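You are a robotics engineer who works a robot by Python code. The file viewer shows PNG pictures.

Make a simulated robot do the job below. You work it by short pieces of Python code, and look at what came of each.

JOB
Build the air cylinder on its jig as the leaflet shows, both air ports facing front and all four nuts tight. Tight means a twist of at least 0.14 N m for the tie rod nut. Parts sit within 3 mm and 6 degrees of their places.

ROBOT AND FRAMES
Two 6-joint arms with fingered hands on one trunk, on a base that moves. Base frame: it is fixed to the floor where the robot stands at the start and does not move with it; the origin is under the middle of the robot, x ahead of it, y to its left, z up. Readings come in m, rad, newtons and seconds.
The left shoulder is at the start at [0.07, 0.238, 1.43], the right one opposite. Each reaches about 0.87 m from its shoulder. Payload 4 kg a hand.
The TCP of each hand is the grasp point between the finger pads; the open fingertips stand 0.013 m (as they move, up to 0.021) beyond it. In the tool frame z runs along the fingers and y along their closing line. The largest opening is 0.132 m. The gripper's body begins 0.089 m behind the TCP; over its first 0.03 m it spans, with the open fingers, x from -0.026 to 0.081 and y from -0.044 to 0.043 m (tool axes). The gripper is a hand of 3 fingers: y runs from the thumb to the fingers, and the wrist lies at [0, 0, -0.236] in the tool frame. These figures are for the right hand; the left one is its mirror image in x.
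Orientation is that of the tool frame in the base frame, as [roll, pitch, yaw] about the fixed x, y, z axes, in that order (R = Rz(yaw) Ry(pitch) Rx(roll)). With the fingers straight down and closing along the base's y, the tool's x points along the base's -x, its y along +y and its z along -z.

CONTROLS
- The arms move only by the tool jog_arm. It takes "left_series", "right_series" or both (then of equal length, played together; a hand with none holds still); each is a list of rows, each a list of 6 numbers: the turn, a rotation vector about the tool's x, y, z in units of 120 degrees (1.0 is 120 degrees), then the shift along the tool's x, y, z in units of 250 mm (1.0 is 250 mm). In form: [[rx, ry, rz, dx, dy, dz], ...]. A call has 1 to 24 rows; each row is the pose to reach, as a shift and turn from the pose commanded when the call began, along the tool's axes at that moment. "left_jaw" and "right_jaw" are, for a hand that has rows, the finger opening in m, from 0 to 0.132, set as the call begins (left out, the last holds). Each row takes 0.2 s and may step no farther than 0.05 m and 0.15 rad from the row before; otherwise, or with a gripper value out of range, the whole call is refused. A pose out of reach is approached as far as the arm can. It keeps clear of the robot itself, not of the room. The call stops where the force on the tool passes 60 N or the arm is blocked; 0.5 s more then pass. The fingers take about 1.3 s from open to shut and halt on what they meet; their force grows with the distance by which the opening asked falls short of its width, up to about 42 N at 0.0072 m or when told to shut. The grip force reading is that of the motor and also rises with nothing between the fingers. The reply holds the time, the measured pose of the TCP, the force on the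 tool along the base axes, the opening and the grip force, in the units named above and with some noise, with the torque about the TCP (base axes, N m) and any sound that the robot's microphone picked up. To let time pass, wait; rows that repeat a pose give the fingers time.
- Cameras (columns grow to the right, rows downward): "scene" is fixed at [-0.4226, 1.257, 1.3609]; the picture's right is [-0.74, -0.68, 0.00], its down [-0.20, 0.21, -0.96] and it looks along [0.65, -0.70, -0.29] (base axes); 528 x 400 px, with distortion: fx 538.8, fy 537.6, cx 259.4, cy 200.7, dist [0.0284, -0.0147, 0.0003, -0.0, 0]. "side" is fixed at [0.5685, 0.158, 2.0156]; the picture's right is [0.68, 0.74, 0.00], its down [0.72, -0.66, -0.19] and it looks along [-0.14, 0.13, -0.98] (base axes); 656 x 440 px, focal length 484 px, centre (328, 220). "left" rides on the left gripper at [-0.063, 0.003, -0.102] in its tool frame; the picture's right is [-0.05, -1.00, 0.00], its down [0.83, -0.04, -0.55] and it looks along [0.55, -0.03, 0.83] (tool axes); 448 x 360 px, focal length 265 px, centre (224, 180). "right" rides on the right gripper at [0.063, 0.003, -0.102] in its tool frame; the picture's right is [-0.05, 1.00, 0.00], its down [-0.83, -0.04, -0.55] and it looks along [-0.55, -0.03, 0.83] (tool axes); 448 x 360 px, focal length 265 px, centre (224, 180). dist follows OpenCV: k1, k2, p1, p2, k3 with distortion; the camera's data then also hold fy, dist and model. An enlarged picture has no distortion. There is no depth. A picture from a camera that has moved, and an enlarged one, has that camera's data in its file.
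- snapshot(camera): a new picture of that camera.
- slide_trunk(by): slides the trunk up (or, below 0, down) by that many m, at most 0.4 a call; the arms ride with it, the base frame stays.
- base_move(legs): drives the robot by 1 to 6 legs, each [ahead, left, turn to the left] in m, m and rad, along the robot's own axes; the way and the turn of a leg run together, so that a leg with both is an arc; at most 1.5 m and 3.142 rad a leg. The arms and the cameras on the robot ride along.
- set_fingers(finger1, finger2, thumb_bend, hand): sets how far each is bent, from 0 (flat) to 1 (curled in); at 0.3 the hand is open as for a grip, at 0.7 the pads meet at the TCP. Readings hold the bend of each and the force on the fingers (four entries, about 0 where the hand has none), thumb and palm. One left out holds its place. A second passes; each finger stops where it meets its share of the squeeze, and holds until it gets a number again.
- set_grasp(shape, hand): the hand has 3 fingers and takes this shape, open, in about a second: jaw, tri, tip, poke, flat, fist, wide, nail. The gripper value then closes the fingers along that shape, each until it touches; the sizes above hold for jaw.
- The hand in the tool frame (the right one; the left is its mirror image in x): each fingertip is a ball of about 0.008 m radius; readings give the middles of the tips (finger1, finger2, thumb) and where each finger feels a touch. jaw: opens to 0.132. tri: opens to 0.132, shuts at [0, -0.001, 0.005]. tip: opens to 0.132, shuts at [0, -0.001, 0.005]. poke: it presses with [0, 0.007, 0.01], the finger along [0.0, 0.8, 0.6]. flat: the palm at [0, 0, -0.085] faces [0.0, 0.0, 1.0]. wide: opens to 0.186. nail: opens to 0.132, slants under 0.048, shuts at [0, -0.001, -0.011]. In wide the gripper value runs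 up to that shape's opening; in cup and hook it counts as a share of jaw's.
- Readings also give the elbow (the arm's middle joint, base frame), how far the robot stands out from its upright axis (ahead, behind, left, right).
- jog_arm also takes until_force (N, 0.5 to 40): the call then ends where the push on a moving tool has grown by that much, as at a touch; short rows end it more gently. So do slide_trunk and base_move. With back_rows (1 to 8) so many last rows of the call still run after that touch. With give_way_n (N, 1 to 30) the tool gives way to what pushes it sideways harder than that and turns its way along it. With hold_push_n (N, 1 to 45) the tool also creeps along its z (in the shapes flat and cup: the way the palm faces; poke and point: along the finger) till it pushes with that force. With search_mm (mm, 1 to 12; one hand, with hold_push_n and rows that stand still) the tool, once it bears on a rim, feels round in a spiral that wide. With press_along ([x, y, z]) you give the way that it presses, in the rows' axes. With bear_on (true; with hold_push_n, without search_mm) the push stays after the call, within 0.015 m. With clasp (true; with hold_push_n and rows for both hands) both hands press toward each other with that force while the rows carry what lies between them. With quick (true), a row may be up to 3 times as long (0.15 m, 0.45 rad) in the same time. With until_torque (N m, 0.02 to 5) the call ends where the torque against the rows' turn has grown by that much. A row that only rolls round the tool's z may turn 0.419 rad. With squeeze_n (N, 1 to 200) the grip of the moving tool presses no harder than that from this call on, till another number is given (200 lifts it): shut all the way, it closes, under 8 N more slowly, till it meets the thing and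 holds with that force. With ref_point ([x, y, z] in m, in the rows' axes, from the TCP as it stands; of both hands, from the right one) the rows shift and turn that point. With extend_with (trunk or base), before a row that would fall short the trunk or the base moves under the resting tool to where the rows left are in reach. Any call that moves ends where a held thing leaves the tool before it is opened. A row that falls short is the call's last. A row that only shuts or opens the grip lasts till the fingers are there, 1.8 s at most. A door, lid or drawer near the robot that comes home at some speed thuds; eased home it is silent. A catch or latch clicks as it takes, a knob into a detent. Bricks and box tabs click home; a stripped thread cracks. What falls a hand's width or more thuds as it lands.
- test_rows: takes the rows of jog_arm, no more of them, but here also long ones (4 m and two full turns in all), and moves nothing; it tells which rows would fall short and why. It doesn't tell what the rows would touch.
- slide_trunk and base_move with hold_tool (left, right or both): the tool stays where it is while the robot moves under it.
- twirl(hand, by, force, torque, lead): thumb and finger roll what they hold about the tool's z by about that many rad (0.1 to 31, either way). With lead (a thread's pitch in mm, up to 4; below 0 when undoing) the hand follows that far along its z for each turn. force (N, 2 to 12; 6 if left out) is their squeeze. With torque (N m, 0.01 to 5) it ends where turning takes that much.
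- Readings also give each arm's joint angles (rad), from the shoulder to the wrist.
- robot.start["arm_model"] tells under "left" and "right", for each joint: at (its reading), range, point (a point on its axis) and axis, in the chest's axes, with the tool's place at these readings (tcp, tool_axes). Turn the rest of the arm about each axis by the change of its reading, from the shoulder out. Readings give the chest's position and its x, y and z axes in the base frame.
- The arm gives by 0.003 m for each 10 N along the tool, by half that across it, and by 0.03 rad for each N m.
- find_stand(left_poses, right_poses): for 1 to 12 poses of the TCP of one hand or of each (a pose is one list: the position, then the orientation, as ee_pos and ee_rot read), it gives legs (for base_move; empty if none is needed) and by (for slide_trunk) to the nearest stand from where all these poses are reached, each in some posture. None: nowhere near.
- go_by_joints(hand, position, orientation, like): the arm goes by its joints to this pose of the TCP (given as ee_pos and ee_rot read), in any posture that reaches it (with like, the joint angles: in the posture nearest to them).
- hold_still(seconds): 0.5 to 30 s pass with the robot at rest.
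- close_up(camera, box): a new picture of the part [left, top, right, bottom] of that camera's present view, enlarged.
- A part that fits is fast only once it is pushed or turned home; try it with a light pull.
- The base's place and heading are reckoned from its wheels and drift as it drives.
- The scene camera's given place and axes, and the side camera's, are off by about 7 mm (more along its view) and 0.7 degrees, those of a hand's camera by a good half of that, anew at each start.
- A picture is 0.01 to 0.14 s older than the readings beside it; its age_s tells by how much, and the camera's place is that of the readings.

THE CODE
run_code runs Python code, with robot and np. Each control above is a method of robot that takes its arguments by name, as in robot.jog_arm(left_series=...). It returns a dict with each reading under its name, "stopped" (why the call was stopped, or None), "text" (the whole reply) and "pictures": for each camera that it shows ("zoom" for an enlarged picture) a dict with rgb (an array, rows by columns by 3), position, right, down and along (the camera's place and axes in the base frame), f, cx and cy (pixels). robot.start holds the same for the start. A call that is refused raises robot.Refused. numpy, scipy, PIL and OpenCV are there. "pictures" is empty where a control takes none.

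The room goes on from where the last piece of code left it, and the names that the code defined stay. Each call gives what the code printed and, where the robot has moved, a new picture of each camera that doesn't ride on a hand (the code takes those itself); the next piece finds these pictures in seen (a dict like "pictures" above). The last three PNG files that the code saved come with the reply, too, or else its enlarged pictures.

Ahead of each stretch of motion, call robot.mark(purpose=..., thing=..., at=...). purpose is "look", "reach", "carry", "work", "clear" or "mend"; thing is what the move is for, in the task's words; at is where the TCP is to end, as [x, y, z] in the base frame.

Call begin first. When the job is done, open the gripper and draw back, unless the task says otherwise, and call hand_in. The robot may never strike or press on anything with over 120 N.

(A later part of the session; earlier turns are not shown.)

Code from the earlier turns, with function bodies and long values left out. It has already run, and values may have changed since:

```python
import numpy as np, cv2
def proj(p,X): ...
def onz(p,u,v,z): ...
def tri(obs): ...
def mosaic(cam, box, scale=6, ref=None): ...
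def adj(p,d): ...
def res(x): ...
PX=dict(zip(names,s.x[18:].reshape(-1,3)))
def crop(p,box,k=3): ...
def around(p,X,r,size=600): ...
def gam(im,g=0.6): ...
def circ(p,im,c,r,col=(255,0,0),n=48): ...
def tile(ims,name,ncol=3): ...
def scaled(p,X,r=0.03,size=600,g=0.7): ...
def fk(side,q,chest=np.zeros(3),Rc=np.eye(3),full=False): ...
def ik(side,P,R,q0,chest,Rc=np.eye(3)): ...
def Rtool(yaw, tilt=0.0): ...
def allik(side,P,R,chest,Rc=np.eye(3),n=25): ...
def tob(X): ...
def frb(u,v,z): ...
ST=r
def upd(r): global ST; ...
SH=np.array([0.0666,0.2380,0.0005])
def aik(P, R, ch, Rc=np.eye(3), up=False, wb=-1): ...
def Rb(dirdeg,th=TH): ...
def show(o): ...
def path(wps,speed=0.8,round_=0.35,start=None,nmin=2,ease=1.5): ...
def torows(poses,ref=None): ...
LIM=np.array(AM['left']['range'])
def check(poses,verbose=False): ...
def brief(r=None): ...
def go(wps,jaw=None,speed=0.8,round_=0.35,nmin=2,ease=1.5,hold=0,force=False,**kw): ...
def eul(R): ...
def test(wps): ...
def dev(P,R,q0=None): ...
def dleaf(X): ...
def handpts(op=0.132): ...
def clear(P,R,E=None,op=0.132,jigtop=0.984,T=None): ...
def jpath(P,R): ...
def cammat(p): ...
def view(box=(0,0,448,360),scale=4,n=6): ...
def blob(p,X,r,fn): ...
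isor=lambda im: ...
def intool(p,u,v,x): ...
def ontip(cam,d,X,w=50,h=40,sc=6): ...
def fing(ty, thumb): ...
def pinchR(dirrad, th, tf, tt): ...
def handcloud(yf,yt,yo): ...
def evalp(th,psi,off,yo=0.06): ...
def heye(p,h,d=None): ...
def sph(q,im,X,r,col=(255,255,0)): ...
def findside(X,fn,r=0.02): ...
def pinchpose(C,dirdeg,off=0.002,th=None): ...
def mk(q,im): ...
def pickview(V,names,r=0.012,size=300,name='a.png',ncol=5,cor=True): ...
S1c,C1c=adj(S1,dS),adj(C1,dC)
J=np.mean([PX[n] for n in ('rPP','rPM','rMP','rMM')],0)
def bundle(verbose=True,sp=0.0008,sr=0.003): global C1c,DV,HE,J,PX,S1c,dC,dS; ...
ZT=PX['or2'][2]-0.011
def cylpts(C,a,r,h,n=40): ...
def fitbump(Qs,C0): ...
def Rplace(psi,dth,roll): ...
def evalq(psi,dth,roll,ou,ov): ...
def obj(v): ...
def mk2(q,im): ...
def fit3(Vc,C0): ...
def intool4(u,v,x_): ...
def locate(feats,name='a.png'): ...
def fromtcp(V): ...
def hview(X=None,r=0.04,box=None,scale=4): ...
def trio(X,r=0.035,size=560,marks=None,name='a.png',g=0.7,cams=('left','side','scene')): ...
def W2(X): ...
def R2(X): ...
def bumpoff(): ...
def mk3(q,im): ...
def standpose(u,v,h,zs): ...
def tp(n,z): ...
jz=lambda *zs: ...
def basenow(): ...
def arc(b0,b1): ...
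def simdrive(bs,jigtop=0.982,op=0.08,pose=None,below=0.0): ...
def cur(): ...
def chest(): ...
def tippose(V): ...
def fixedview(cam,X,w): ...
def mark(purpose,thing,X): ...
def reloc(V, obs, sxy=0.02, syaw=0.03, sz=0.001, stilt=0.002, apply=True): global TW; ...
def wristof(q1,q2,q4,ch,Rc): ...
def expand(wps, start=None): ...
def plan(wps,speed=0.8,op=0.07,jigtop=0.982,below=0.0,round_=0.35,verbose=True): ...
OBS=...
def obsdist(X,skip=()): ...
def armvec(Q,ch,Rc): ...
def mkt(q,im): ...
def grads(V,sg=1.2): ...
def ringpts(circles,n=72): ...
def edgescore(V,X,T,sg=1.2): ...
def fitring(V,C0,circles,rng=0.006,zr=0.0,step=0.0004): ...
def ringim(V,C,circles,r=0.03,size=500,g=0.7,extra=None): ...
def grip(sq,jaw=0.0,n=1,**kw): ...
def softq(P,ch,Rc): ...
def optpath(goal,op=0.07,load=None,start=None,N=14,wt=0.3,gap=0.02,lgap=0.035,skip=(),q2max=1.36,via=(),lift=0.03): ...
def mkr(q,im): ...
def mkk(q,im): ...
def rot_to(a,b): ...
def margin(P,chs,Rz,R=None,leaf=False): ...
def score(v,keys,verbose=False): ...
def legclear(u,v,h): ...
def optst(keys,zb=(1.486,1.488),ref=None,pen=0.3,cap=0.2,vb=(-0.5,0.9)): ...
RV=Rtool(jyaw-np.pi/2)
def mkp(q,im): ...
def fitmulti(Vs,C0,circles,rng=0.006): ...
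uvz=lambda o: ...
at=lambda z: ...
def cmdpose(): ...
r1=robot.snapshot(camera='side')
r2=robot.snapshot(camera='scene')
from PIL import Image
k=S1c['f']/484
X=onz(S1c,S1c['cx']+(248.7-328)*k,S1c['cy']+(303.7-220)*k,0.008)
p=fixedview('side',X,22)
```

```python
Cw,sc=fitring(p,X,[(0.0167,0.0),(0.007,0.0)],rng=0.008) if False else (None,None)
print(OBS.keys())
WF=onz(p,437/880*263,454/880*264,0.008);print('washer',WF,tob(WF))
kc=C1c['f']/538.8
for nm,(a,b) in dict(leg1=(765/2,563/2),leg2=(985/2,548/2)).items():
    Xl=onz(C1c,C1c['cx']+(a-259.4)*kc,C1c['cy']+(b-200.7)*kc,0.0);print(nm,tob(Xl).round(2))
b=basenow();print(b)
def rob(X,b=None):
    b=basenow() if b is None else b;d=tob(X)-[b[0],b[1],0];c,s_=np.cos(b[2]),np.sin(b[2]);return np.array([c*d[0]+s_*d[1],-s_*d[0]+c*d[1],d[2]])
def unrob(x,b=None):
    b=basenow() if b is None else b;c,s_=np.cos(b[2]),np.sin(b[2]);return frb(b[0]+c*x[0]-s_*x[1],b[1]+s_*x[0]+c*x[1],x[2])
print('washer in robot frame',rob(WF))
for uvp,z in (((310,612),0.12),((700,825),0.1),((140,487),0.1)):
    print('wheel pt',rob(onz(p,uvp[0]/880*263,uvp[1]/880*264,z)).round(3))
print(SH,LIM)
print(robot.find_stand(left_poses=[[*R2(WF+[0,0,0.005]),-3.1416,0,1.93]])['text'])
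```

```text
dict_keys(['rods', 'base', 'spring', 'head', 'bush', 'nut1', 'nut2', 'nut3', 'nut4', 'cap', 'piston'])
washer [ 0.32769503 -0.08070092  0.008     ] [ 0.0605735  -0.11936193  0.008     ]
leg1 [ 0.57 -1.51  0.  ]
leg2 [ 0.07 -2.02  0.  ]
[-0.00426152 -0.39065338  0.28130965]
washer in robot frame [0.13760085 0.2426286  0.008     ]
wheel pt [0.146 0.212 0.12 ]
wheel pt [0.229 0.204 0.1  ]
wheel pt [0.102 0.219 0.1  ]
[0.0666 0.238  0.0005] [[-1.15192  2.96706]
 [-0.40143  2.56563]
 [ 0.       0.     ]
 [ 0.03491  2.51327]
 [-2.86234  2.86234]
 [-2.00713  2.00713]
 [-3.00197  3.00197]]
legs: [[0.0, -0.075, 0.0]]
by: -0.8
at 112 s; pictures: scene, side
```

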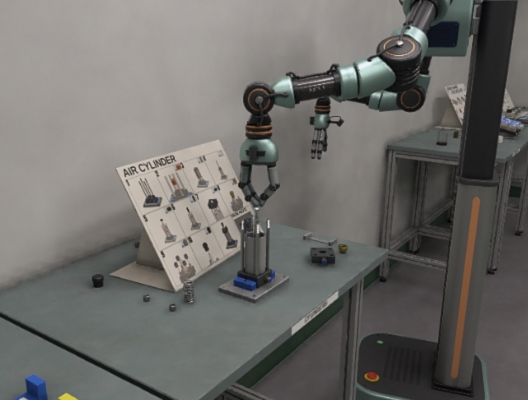

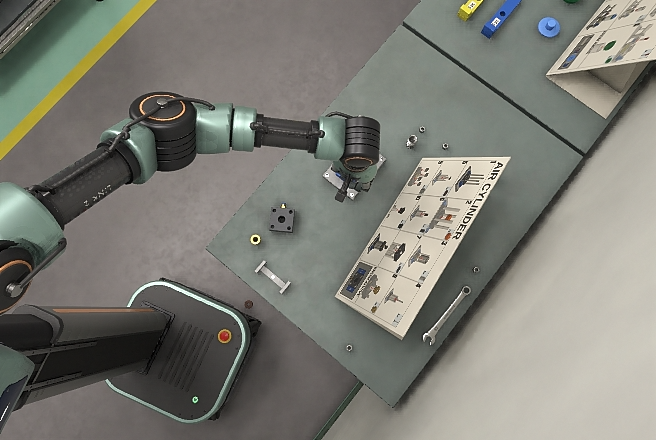

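```python
b0=basenow();Bf=tob(unrob([-0.28,-0.05,0]));F=np.array([Bf[0],Bf[1],b0[2]]);print(F,rob(WF,F))
legs=simdrive([F],jigtop=1.009,op=0.02)
print(tob(cur()[0]),tob(J if len(J)==3 else np.r_[J,0]))
```

```text
[-0.25937477 -0.51641996  0.28130965] [0.41760085 0.2926286  0.008     ]
legs [[-0.28, -0.05, 0.0]] min: benchleg,leaflet,jig,wall,load-leaflet [0.16  0.161 0.009 0.378 0.19 ]
 hand uv [[0.17, 0.34], [0.09, 0.3], [0.0, 0.25], [-0.08, 0.21]] right hand [[0.58, -0.47], [0.5, -0.51], [0.41, -0.55], [0.33, -0.59]]
[0.19099692 0.32533901 1.0008    ] [0.15339904 0.39427818 0.98102145]
at 112 s; pictures: none, as the robot has not moved
```

```python
Pg=unrob([0.418,0.293,1.0]);print(tob(Pg),show(aik(Pg,RV,*chest())))
w=optpath((Pg,RV),op=0.02)
legs=simdrive([F],jigtop=1.009,op=0.02,pose=(Pg,RV))
ch,Rc=chest()
for dz,z in ((0.75,0.25),(0.75,0.01)):
    print(show(aik(np.r_[Pg[:2],z],RV,ch-[0,0,dz],Rc)))
```

```text
[0.3159671  0.00687225 1.        ] (array([ 0.03,  0.2 ,  0.  ,  1.83,  0.21, -1.85, -0.23]), array([ 0.28, -0.04,  1.18]), array([0.56, 0.08, 1.24]))
opt: leaf 0.086 obs [0.034 0.055 0.077 0.099 0.122 0.145 0.157 0.157 0.157 0.158 0.158 0.159 0.159 0.16  0.162 0.163] q2max 0.97 q6max 1.85 tiltmax 2.0
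  uvz [[0.191, 0.325, 1.001], [0.212, 0.285, 0.998], [0.231, 0.244, 0.996], [0.249, 0.201, 0.995], [0.266, 0.159, 0.995], [0.281, 0.115, 0.995], [0.296, 0.072, 0.997], [0.309, 0.029, 0.999]]
legs [[-0.28, -0.05, 0.0]] min: benchleg,leaflet,jig,wall,load-leaflet [0.16  0.109 0.34  0.249 0.14 ]
 hand uv [[0.31, 0.02], [0.22, -0.02], [0.14, -0.06], [0.05, -0.1]] right hand [[0.58, -0.47], [0.5, -0.51], [0.41, -0.55], [0.33, -0.59]]
(array([ 0.03,  0.2 ,  0.  ,  1.83,  0.21, -1.85, -0.23]), array([ 0.28, -0.04,  0.43]), array([0.56, 0.08, 0.49]))
(array([ 0.2 ,  0.1 ,  0.  ,  0.83,  0.11, -1.04, -0.36]), array([ 0.34, -0.05,  0.43]), array([0.56, 0.08, 0.25]))
at 112 s; pictures: none, as the robot has not moved
```

```python
mark('mend','brown washer (fallen to the floor)',Pg)
r=go(w,speed=0.9)
mark('mend','brown washer (fallen to the floor)',np.r_[WF[:2],1.0])
r=upd(robot.base_move(legs=legs));brief();print(basenow(),tob(cur()[0]))
V=hview(box=[0,0,448,360],scale=2);im=gam(V['rgb'],0.8).copy()
for X_ in (WF,frb(0,0,ZT),PX['bush'],PX['hc'],PX['nut3']):
    c=proj(V,X_);cv2.circle(im,(int(c[0]),int(c[1])),9,(255,0,0),1)
Image.fromarray(im).save('a.png')
```

```text
t 115.0 stop None pos [0.5742, 0.0662, 0.9966] rot [3.138, 0.0, 1.69] F [-1.2, 1.3, 0.3] T [0.04, 0.04, -0.03] open 0.0 grip 6.3
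   ff [0.0, 0.0, 0.0, 0.1, 0.0, 0.1] tips [[-0.0119, 0.0046, 0.0055], [0.0118, 0.0042, 0.0055], [0.0004, -0.0044, 0.0025]] q [0.014, 0.201, 0.0, 1.845, 0.211, -1.848, -0.229] chest [0.3068, -0.3636, 1.4882]
   >> left joints allow a turn about the tool's z of: [2.793, -3.142]
t 117.6 stop None pos [0.3383, -0.088, 0.9975] rot [3.137, -0.001, 1.69] F [-0.6, -0.1, 0.7] T [-0.03, 0.01, 0.0] open 0.0 grip 5.9
   ff [0.1, 0.1, 0.0, 0.0, 0.0, 0.0] tips [[-0.0119, 0.0046, 0.0055], [0.0118, 0.0042, 0.0055], [0.0004, -0.0044, 0.0025]] q [0.017, 0.202, 0.0, 1.841, 0.213, -1.848, -0.229] chest [0.0709, -0.5194, 1.4869]
[-0.25906204 -0.51353179  0.28730965] [ 0.06242516 -0.11803243  0.9975    ]
at 118 s; pictures: scene, side, a.png
```

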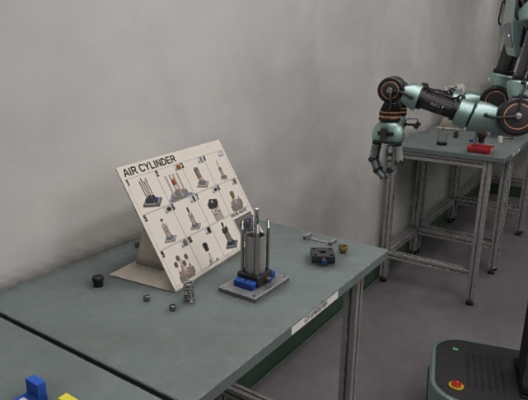

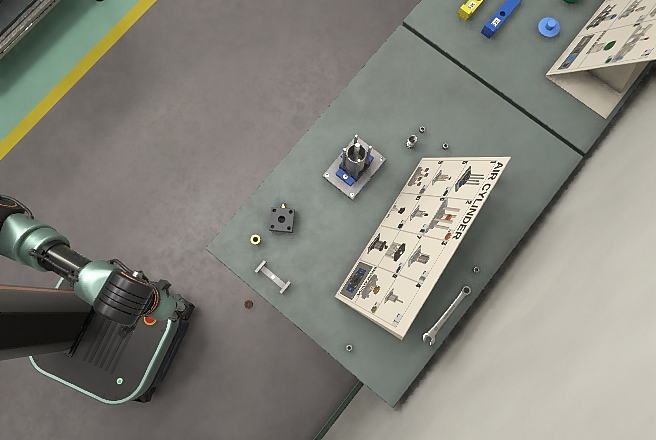

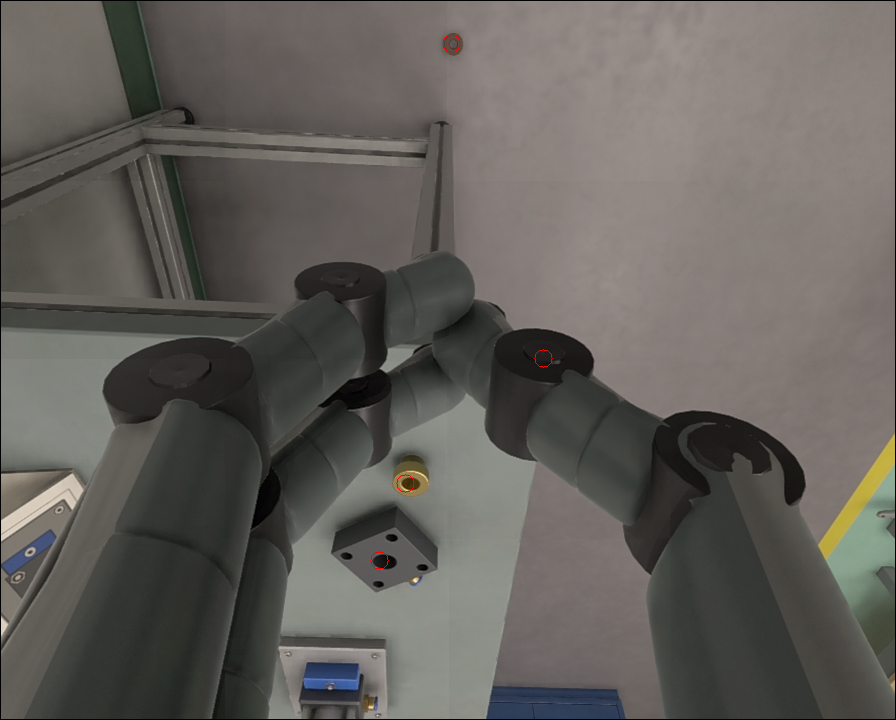

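```python
mark('mend','brown washer (fallen to the floor)',np.r_[WF[:2],0.25])
r=upd(robot.set_grasp(shape='nail',hand='left'));brief()
r=upd(robot.slide_trunk(by=-0.4));brief()
if not r['stopped']:
    r=upd(robot.slide_trunk(by=-0.35));brief()
print(ST['right_ee_pos'],ST['right_elbow'],ST['right_force'],tob(cur()[0]))
V=hview(WF,0.05);q=around(V,WF,0.05,700);Image.fromarray(gam(q['rgb'],0.7)).save('a.png')
Cw,sc=fitring(V,WF,[(0.0167,0.0),(0.007,0.0)],rng=0.01);print(Cw,Cw-WF,sc)
```

```text
t 118.5 stop None pos [0.3387, -0.0887, 0.9974] rot [3.137, 0.001, 1.69] F [0.3, 0.1, -1.1] T [-0.02, -0.02, 0.03] open 0.1223 grip 0.0
   ff [0.1, 0.1, 0.1, 0.0, 0.0, 0.0] tips [[-0.0126, 0.0712, 0.0058], [0.0113, 0.0709, 0.0074], [0.0004, -0.0686, 0.0057]] q [0.016, 0.202, 0.0, 1.843, 0.213, -1.848, -0.229] chest [0.0736, -0.5192, 1.4873]
t 124.0 stop None pos [0.3398, -0.0888, 0.597] rot [3.135, -0.001, 1.69] F [0.6, -0.6, 0.3] T [-0.01, 0.01, 0.04] open 0.1315 grip 0.1
   ff [0.0, 0.0, 0.0, 0.0, 0.0, 0.0] tips [[-0.0114, 0.0739, 0.0049], [0.012, 0.0737, 0.0054], [0.0001, -0.0747, 0.0039]] q [0.016, 0.199, 0.0, 1.838, 0.209, -1.841, -0.23] chest [0.0706, -0.5193, 1.0894]
t 128.8 stop None pos [0.3385, -0.0886, 0.2482] rot [3.135, 0.001, 1.69] F [-0.2, 0.7, 0.0] T [-0.01, -0.03, -0.01] open 0.1315 grip 0.0
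   ff [0.1, 0.0, 0.0, 0.0, 0.0, 0.0] tips [[-0.0114, 0.0739, 0.0049], [0.012, 0.0737, 0.0054], [0.0001, -0.0747, 0.0039]] q [0.017, 0.202, 0.0, 1.843, 0.213, -1.85, -0.229] chest [0.0704, -0.5197, 0.7381]
[0.5614, -0.5678, 0.2012] [0.2687, -0.6941, 0.4181] [0.7, -0.7, 1.1] [ 0.06255084 -0.11865227  0.2482    ]
[ 0.32350096 -0.08340183  0.008     ] [-0.00419407 -0.00270091  0.        ] 0.7727799411380533
at 129 s; pictures: scene, side, a.png
```

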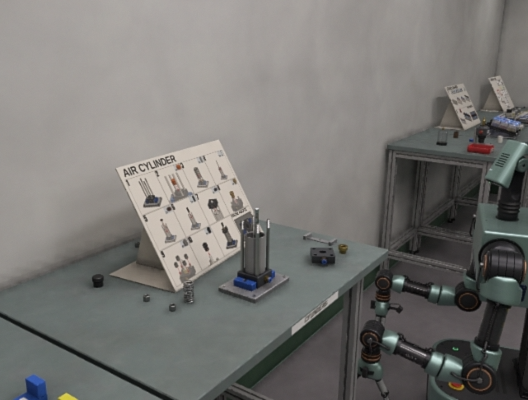

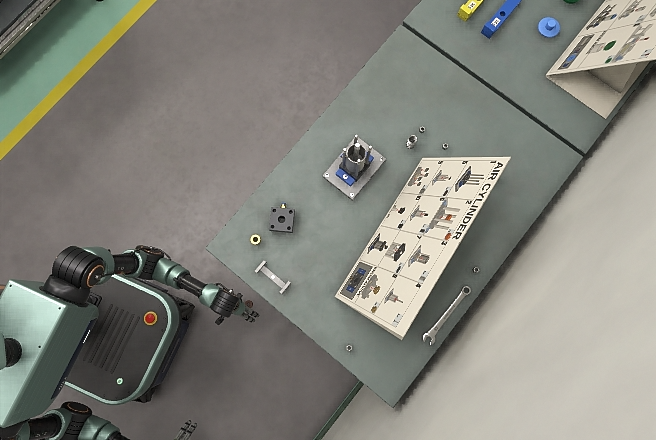

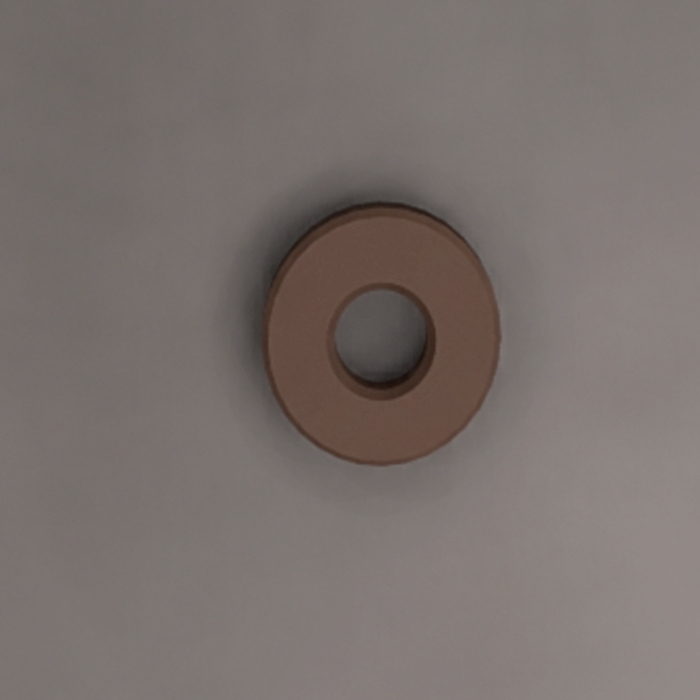

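```python
WF=Cw.copy()
Pg=np.r_[WF[:2],0.036]
mark('mend','brown washer (fallen to the floor)',np.r_[WF[:2],0.005])
r=go([(Pg,RV)],jaw=0.044,speed=0.7,hold=2)
V=hview(WF,0.045)
Cw,sc=fitring(V,WF,[(0.0167,0.0),(0.007,0.0)],rng=0.006,zr=0.003);print(Cw,Cw-WF,sc)
P,R=cur();print('in tool',R.T@(Cw-P))
Vf=hview(box=[60,20,400,300],scale=3)
Image.fromarray(gam(Vf['rgb'],0.7)).save('a.png')
```

```text
t 131.9 stop None pos [0.3311, -0.0935, 0.0342] rot [-3.141, 0.004, 1.692] F [-0.1, -0.5, 0.0] T [0.01, -0.01, 0.0] open 0.0431 grip 0.1
   ff [0.0, 0.1, 0.1, 0.1, 0.0, 0.0] tips [[-0.0131, 0.0298, -0.0107], [0.0116, 0.0303, -0.0111], [-0.0002, -0.0315, -0.0126]] q [0.105, 0.105, 0.0, 1.056, 0.117, -1.164, -0.342] chest [0.0705, -0.5197, 0.7381]
   >> left joints allow a turn about the tool's z of: [2.618, -3.316]
[ 0.32269437 -0.08478236  0.00895886] [-0.00080659 -0.00138052  0.00095886] 0.5149513924822965
in tool [0.00001622 0.00045471 0.02524102]
at 132 s; pictures: scene, side, a.png
```

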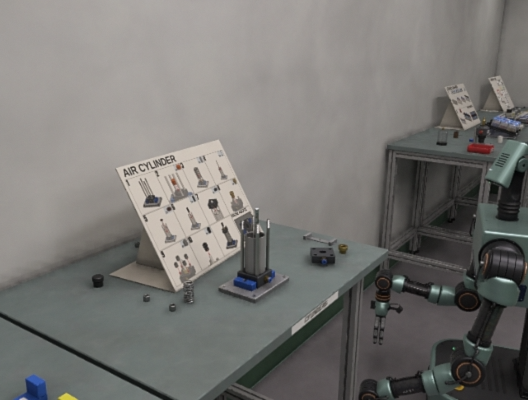

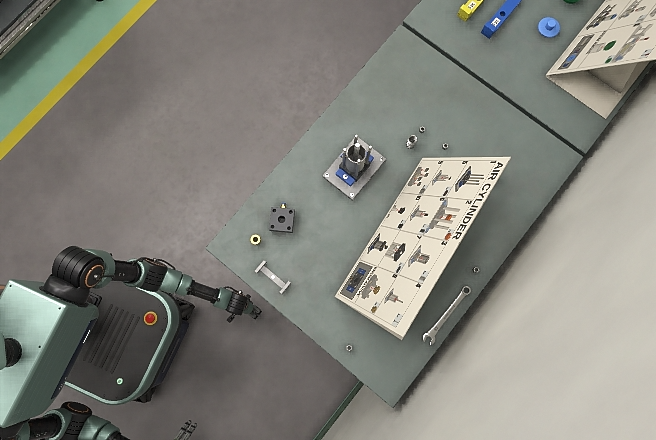

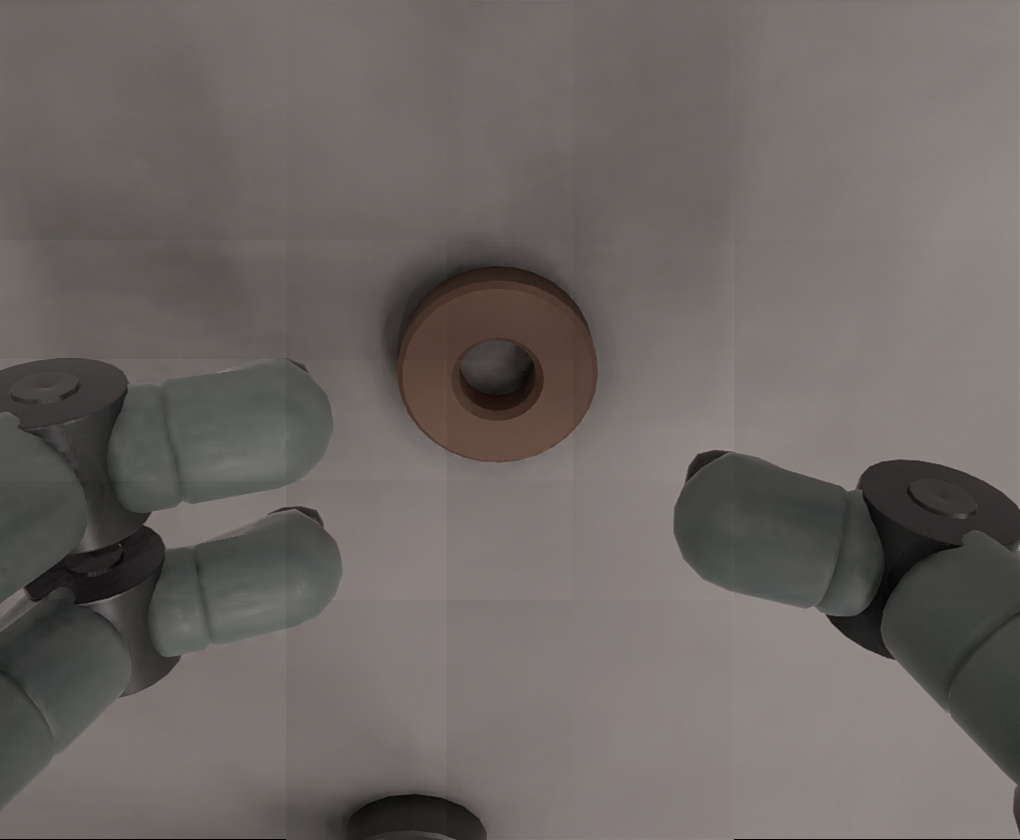

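```python
Pg=np.r_[Cw[:2],0.004]
mark('mend','brown washer (fallen to the floor)',np.r_[Cw[:2],-0.002])
r=go([(np.r_[Cw[:2],0.005],RV)],speed=0.25,ease=0,until_force=3)
if not r['stopped']:
    r=go([(np.r_[Cw[:2],-0.012],RV)],speed=0.05,ease=0,until_force=3)
P,R=cur();print(P,'in tool',R.T@(Cw-P))
Vf=hview(box=[60,20,400,300],scale=3)
Image.fromarray(gam(Vf['rgb'],0.7)).save('a.png')
```

```text
t 133.5 stop None pos [0.3306, -0.0917, 0.0029] rot [-3.135, -0.004, 1.691] F [0.1, -0.4, 0.6] T [0.01, -0.03, 0.01] open 0.0431 grip 0.0
   ff [0.0, 0.1, 0.0, 0.0, 0.0, 0.1] tips [[-0.0131, 0.0298, -0.0107], [0.0116, 0.0303, -0.0111], [-0.0002, -0.0315, -0.0126]] q [0.185, 0.093, 0.0, 0.838, 0.099, -1.03, -0.354] chest [0.0706, -0.5197, 0.7381]
   >> left joints allow a turn about the tool's z of: [2.618, -3.316]
t 135.1 stop stopped in row 5 (left hand): the force on the tool changed by as much as was asked; the commanded pose now lies on the row's line, as far along as the tool got pos [0.3333, -0.0919, -0.002] rot [3.138, 0.0, 1.694] F [0.0, -0.1, 0.6] T [-0.01, 0.02, 0.0] open 0.0434 grip 0.0
   ff [0.0, 0.1, 0.0, 0.0, 0.4, 0.0] tips [[-0.0131, 0.0298, -0.0107], [0.0116, 0.0303, -0.0111], [-0.0002, -0.0315, -0.0126]] q [0.202, 0.093, 0.0, 0.789, 0.108, -0.99, -0.363] chest [0.0705, -0.5197, 0.7381]
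   >> left joints allow a turn about the tool's z of: [2.618, -3.316] | stopped in row 5 (left hand): the force on the tool changed by as much as was asked; the commanded pose now lies on the row's line, as far along as the tool got
[ 0.32441657 -0.08311866 -0.002     ] in tool [-0.00140314 -0.00190099 -0.01096576]
at 135 s; pictures: scene, side, a.png
```

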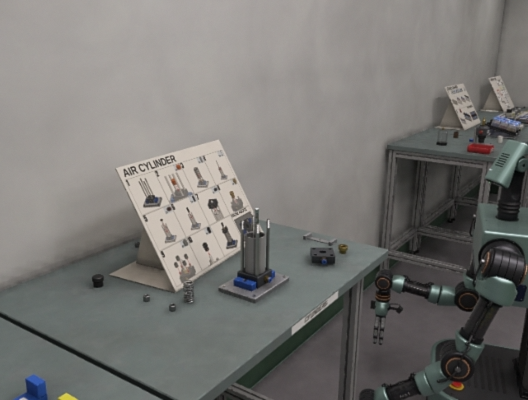

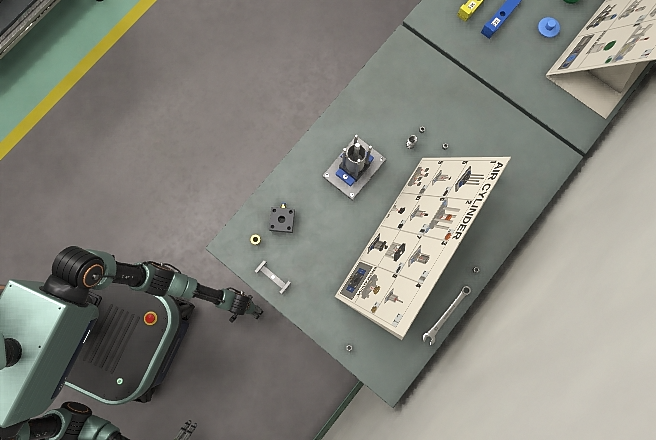

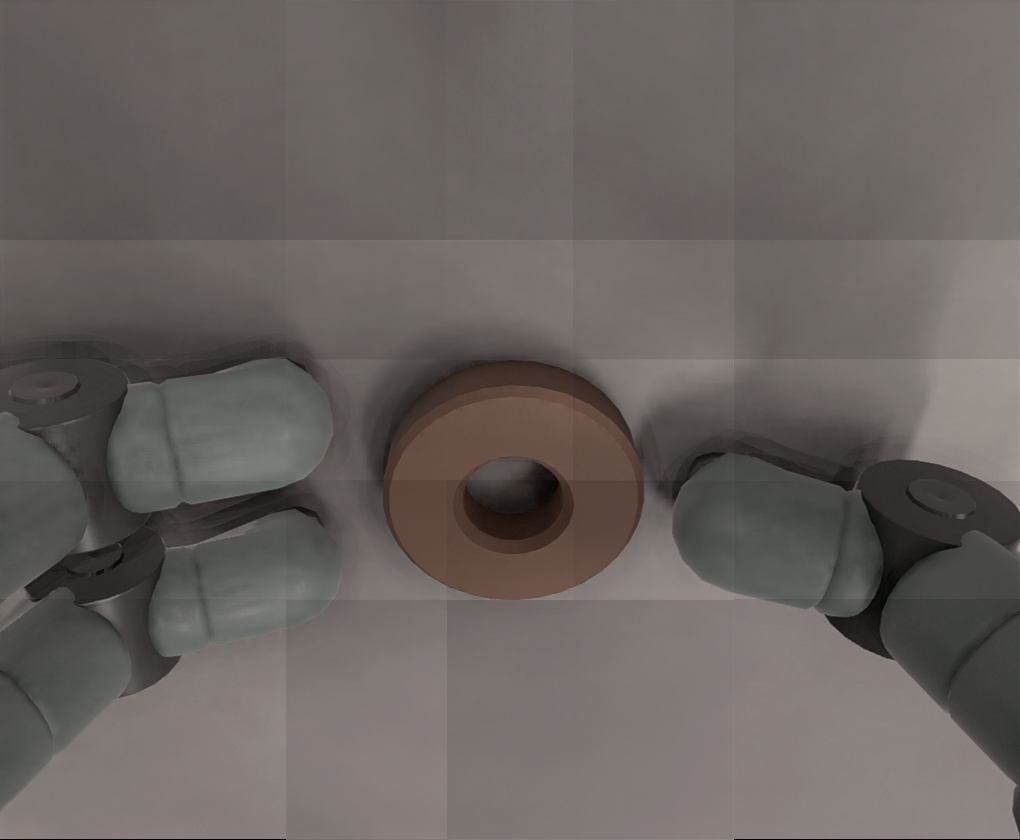

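```python
r=grip(5,hold_push_n=3)
print(ST['left_bend'],[ (k,v) for k,v in ST.items() if 'touch' in k])
Vf=hview(box=[140,100,320,250],scale=6)
Image.fromarray(gam(Vf['rgb'],0.6)).save('a.png')
P,R=cur()
Cw,sc=fitring(Vf,P+R@[0,0,-0.010],[(0.0157,0.0),(0.0078,0.0)],rng=0.004,zr=0.004);print('in tool',R.T@(Cw-P),Cw,sc)
```

```text
t 136.8 stop None pos [0.3337, -0.0915, -0.0024] rot [3.136, -0.002, 1.692] F [-0.2, -1.1, 2.6] T [-0.01, -0.02, -0.02] open 0.0262 grip 4.3
   ff [2.1, 3.4, 0.0, 0.0, 5.0, 0.1] tips [[-0.0111, 0.0208, -0.0105], [0.0122, 0.019, -0.0106], [-0.0007, -0.0245, -0.0114]] q [0.206, 0.093, 0.0, 0.78, 0.108, -0.984, -0.363] chest [0.0705, -0.5199, 0.7381]
   >> left joints allow a turn about the tool's z of: [2.618, -3.316]
[0.68, 0.69, 0.49] [('left_touch', [[-0.0088, 0.0138, -0.0112], [0.0082, 0.0138, -0.008], [-0.001, -0.0185, -0.0116]])]
in tool [-0.00166688  0.00010507 -0.01492796] [ 0.32506717 -0.08438831  0.01252495] 0.4566579829485775
at 137 s; pictures: scene, side, a.png
```

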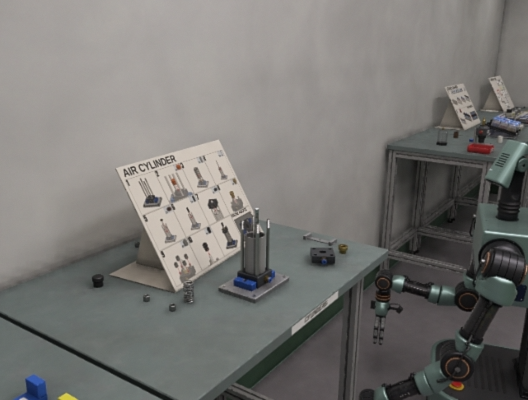

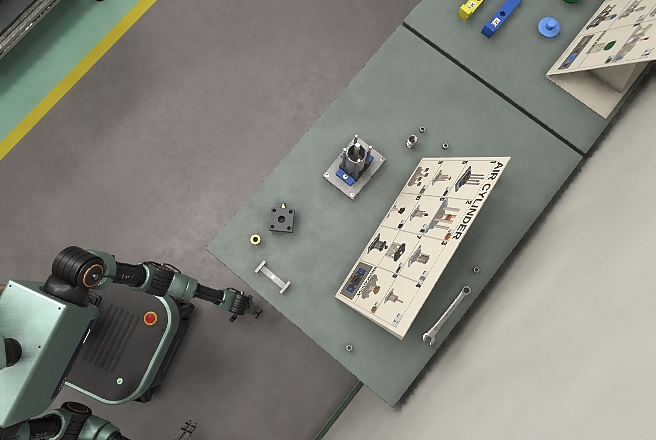

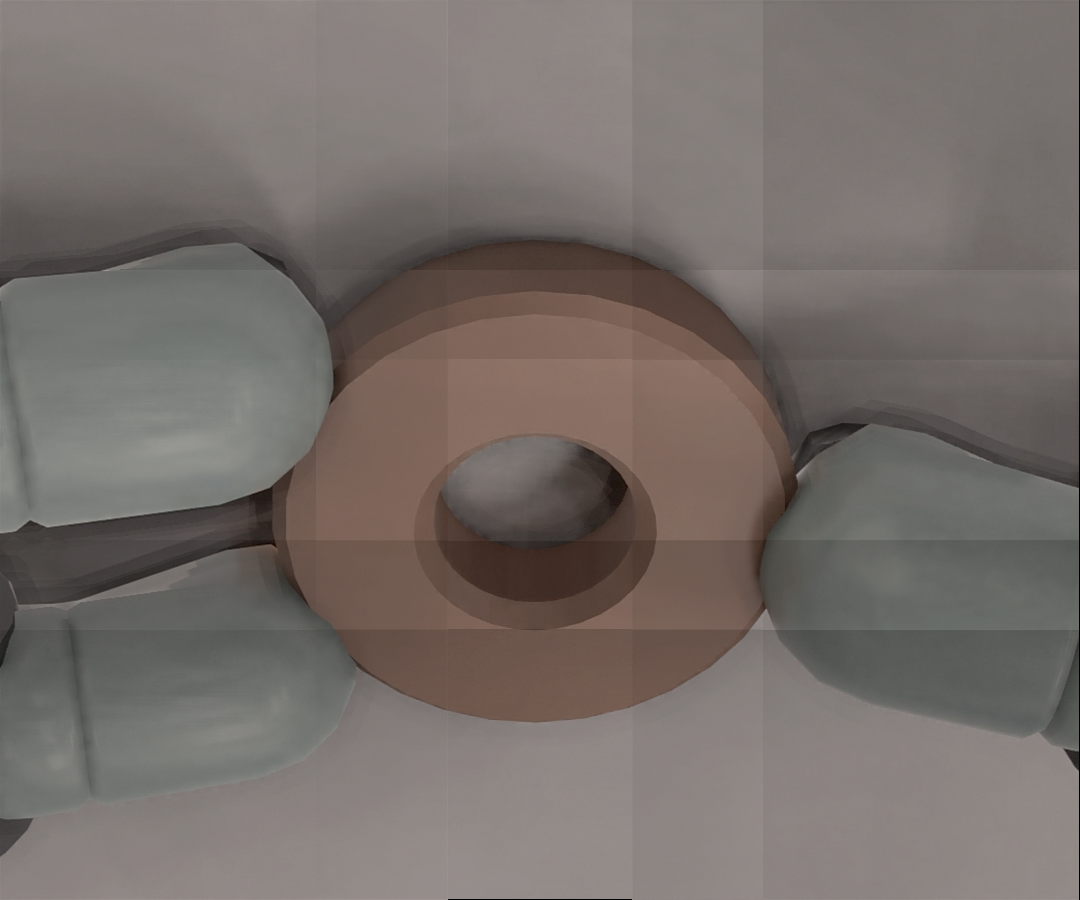

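```python
ref=Vf['rgb'].copy()
P,R=cur()
mark('mend','brown washer (lift from the floor)',P+[0,0,0.032])
r=go([(P+[0,0,0.032],RV)],speed=0.008/0.048,ease=0)
print(ST['left_bend'],ST.get('left_touch'))
def holdshift(ref,box=[140,100,320,250],patch=(380,690,400,660)):
    Vn=hview(box=box,scale=6);a=cv2.cvtColor(ref,cv2.COLOR_RGB2GRAY).astype(np.float32);b=cv2.cvtColor(Vn['rgb'],cv2.COLOR_RGB2GRAY).astype(np.float32)
    return Vn
Vn=hview(box=[140,100,320,250],scale=6)
tile([gam(ref,0.6)[150:800,200:900],gam(Vn['rgb'],0.6)[150:800,200:900]],'a.png')
```

```text
t 138.1 stop None pos [0.3336, -0.0913, 0.0272] rot [-3.139, 0.004, 1.691] F [0.4, -0.1, -0.3] T [0.01, -0.01, 0.02] open 0.0261 grip 5.4
   ff [2.2, 2.2, 0.0, 0.0, 4.3, 0.0] tips [[-0.0111, 0.0208, -0.0105], [0.0122, 0.019, -0.0106], [-0.0007, -0.0245, -0.0114]] q [0.129, 0.101, 0.0, 1.002, 0.113, -1.136, -0.347] chest [0.0705, -0.5197, 0.7381]
   >> left joints allow a turn about the tool's z of: [2.618, -3.316]
[0.68, 0.69, 0.49] [[-0.0102, 0.0148, -0.0119], [0.009, 0.0121, -0.0115], [0.0, -0.0169, -0.0106]]
at 138 s; pictures: scene, side, a.png
```

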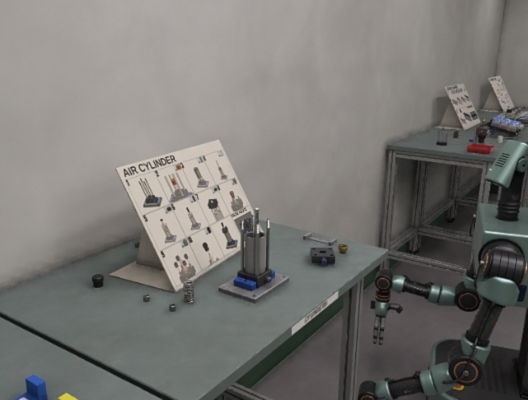

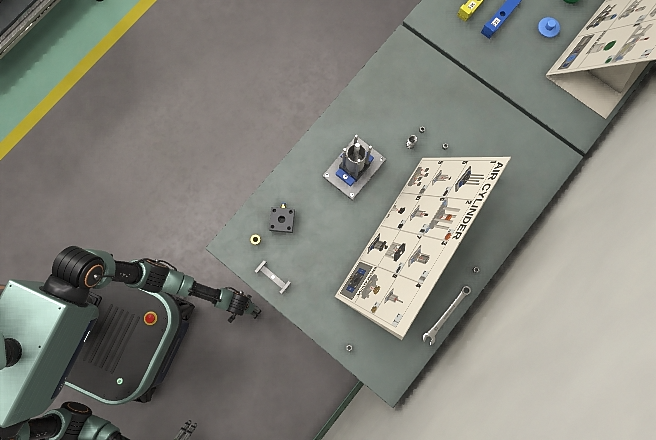

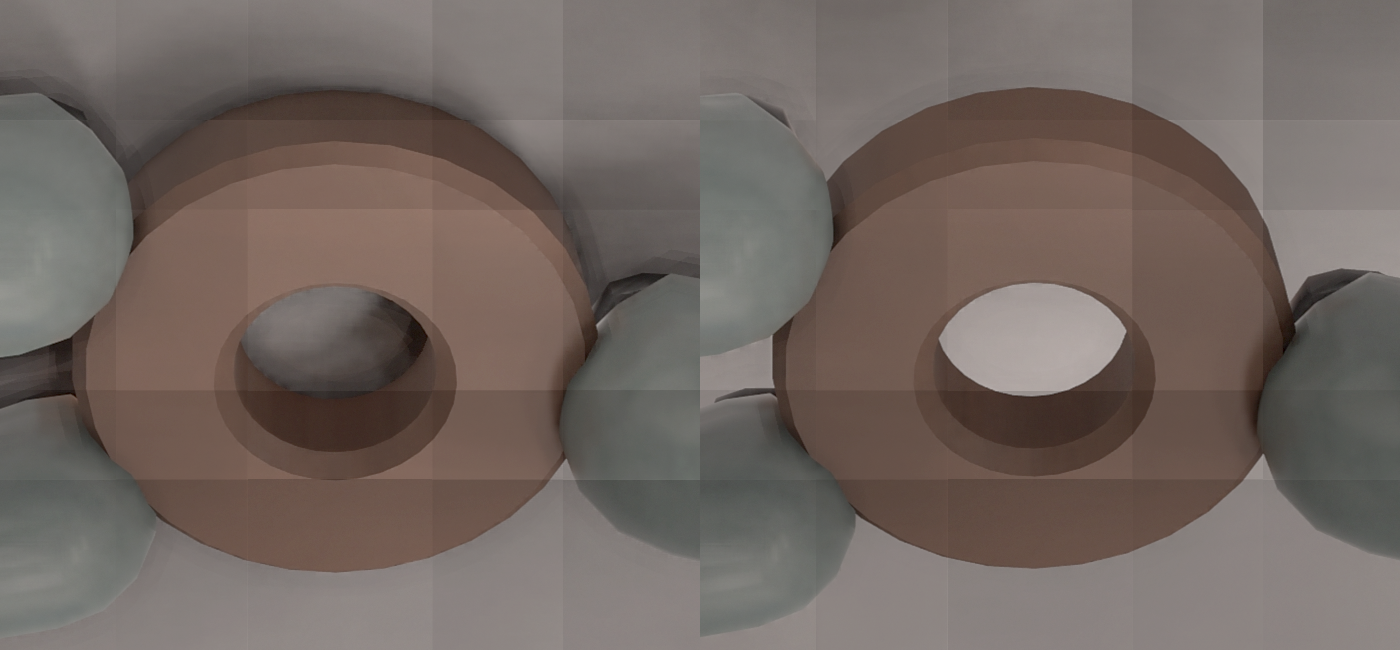

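```python
ref2=Vn['rgb'].copy()
def holepos(rgb,box=(400,400,680,600),thr=140):
    g=cv2.GaussianBlur(rgb[box[1]:box[3],box[0]:box[2]].astype(np.float32),(0,0),1)
    m=(g[...,2]/g[...,0])>0.85
    n,l,st,c=cv2.connectedComponentsWithStats(m.astype(np.uint8));i=1+st[1:,4].argmax();return c[i]+box[:2],st[i]
print(holepos(ref2))
r=upd(robot.hold_still(seconds=4));brief()
Vn=hview(box=[140,100,320,250],scale=6);print(holepos(Vn['rgb']),ST.get('left_touch'))
```

```text
(array([532.43979399, 488.96003651]), array([   40,    34,   186,   112, 15339], dtype=int32))
t 142.1 stop None pos [0.3336, -0.0915, 0.027] rot [-3.139, 0.004, 1.691] F [-0.3, 1.3, -0.3] T [0.02, 0.0, -0.02] open 0.0259 grip 5.3
   ff [2.8, 2.1, 0.0, 0.0, 4.7, 0.1] tips [[-0.0113, 0.0198, -0.0118], [0.0122, 0.019, -0.0106], [-0.0007, -0.0245, -0.0114]] q [0.129, 0.101, 0.0, 1.0, 0.113, -1.134, -0.347] chest [0.0705, -0.5197, 0.7381]
(array([535.4656749 , 489.33751877]), array([   43,    36,   185,   108, 14654], dtype=int32)) [[-0.0087, 0.0138, -0.0099], [0.0092, 0.0129, -0.0118], [-0.0002, -0.0171, -0.0107]]
at 142 s; pictures: scene, side, 1290_zoom.png, 1291_zoom.png, 1292_zoom.png
```

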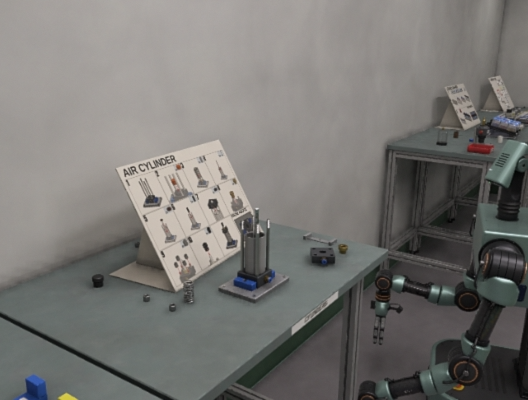

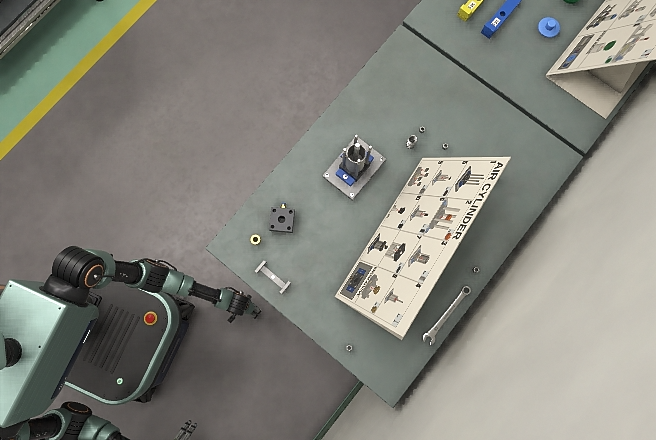

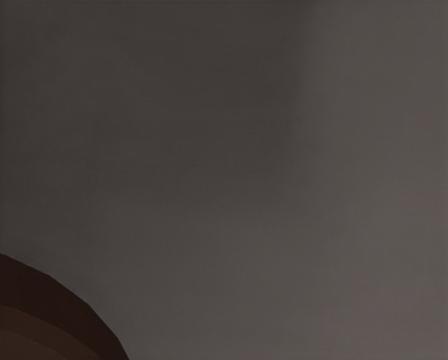

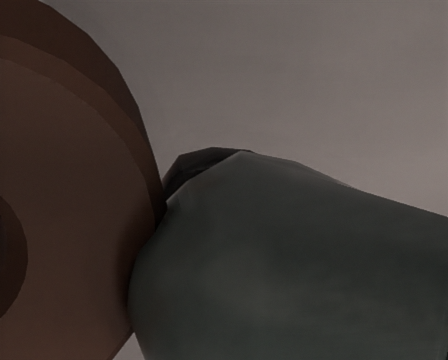

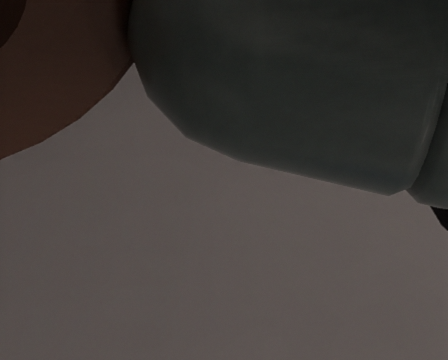

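```python
tile([gam(ref2,0.55)[150:800,100:900],gam(Vn['rgb'],0.55)[150:800,100:900]],'a.png')
a=cv2.cvtColor(gam(ref2,0.55),cv2.COLOR_RGB2GRAY);b=cv2.cvtColor(gam(Vn['rgb'],0.55),cv2.COLOR_RGB2GRAY)
Image.fromarray(np.dstack([a,b,b])).save('b.png')
```

```text
at 142 s; pictures: a.png, b.png
```

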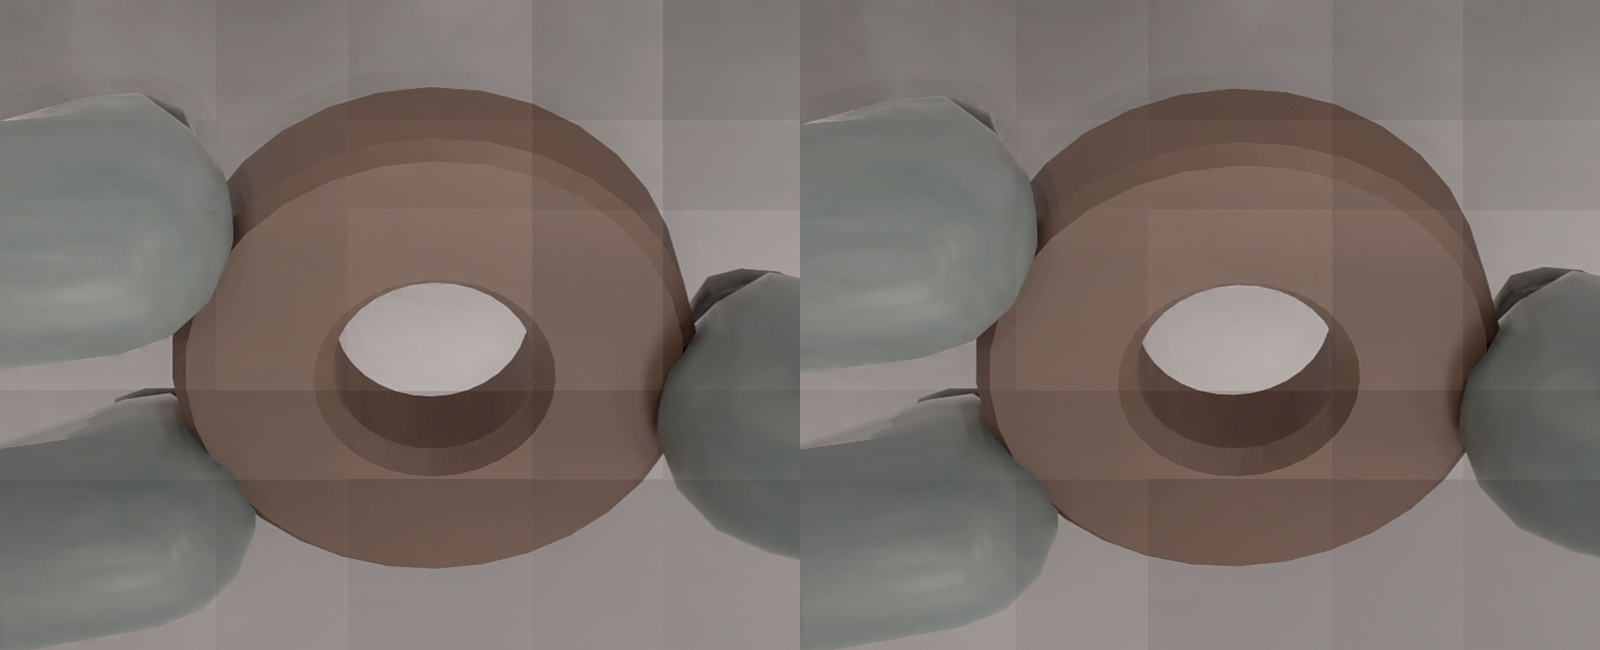

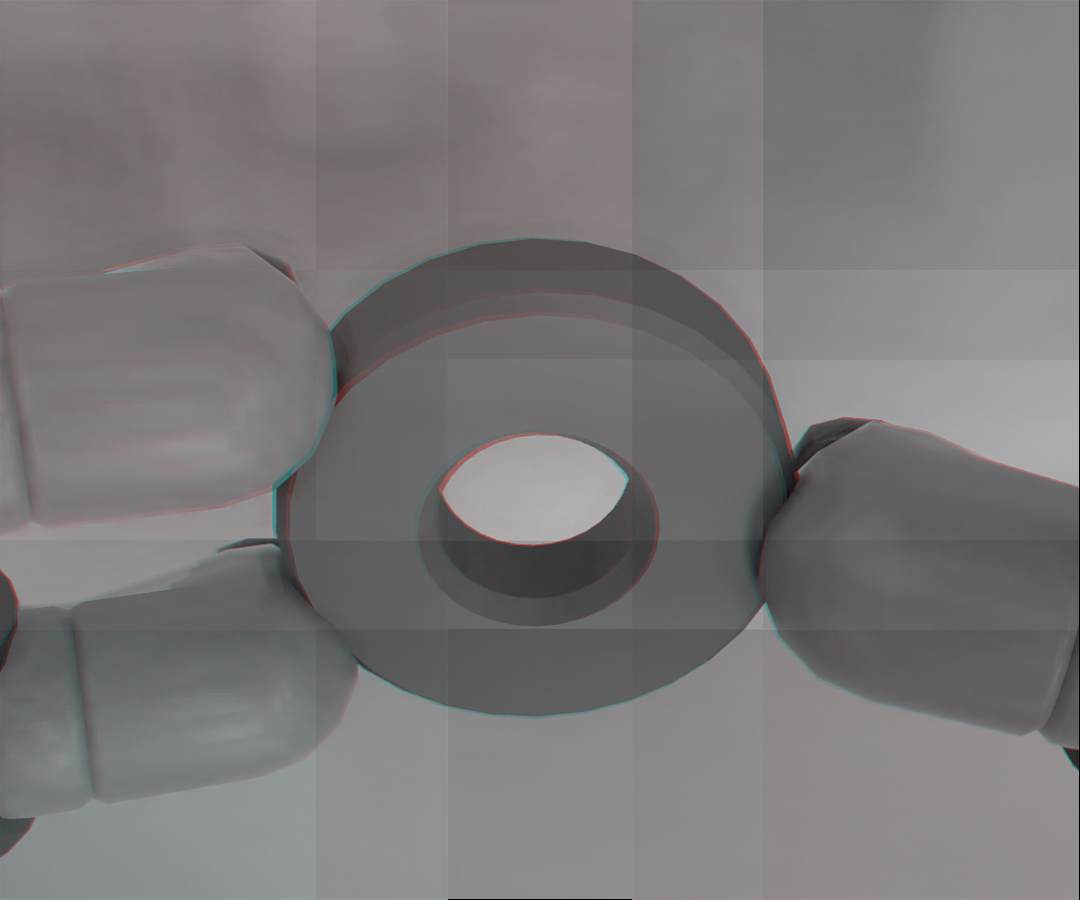

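```python
P,R=cur()
mark('mend','brown washer (lift from the floor)',np.r_[P[:2],0.25])
r=go([(np.r_[P[:2],0.25],RV)],speed=0.5,ease=2.5)
Vn=hview(box=[140,100,320,250],scale=6);print(holepos(Vn['rgb']),ST.get('left_touch'))
b=cv2.cvtColor(gam(Vn['rgb'],0.55),cv2.COLOR_RGB2GRAY)
Image.fromarray(np.dstack([a,b,b])).save('b.png')
```

```text
t 144.8 stop None pos [0.3328, -0.0918, 0.2507] rot [-3.139, -0.001, 1.697] F [0.2, 0.4, 0.6] T [0.01, 0.02, -0.01] open 0.0258 grip 5.1
   ff [2.8, 2.0, 0.0, 0.0, 4.4, 0.0] tips [[-0.0113, 0.0198, -0.0118], [0.0122, 0.019, -0.0106], [-0.0007, -0.0245, -0.0114]] q [0.003, 0.201, 0.0, 1.868, 0.208, -1.866, -0.22] chest [0.0704, -0.5197, 0.7381]
   >> left joints allow a turn about the tool's z of: [2.793, -3.142]
(array([535.75645073, 489.44688444]), array([   44,    36,   184,   109, 14572], dtype=int32)) [[-0.0095, 0.0137, -0.0106], [0.0091, 0.0128, -0.0113], [0.0005, -0.0166, -0.0104]]
at 145 s; pictures: scene, side, b.png
```

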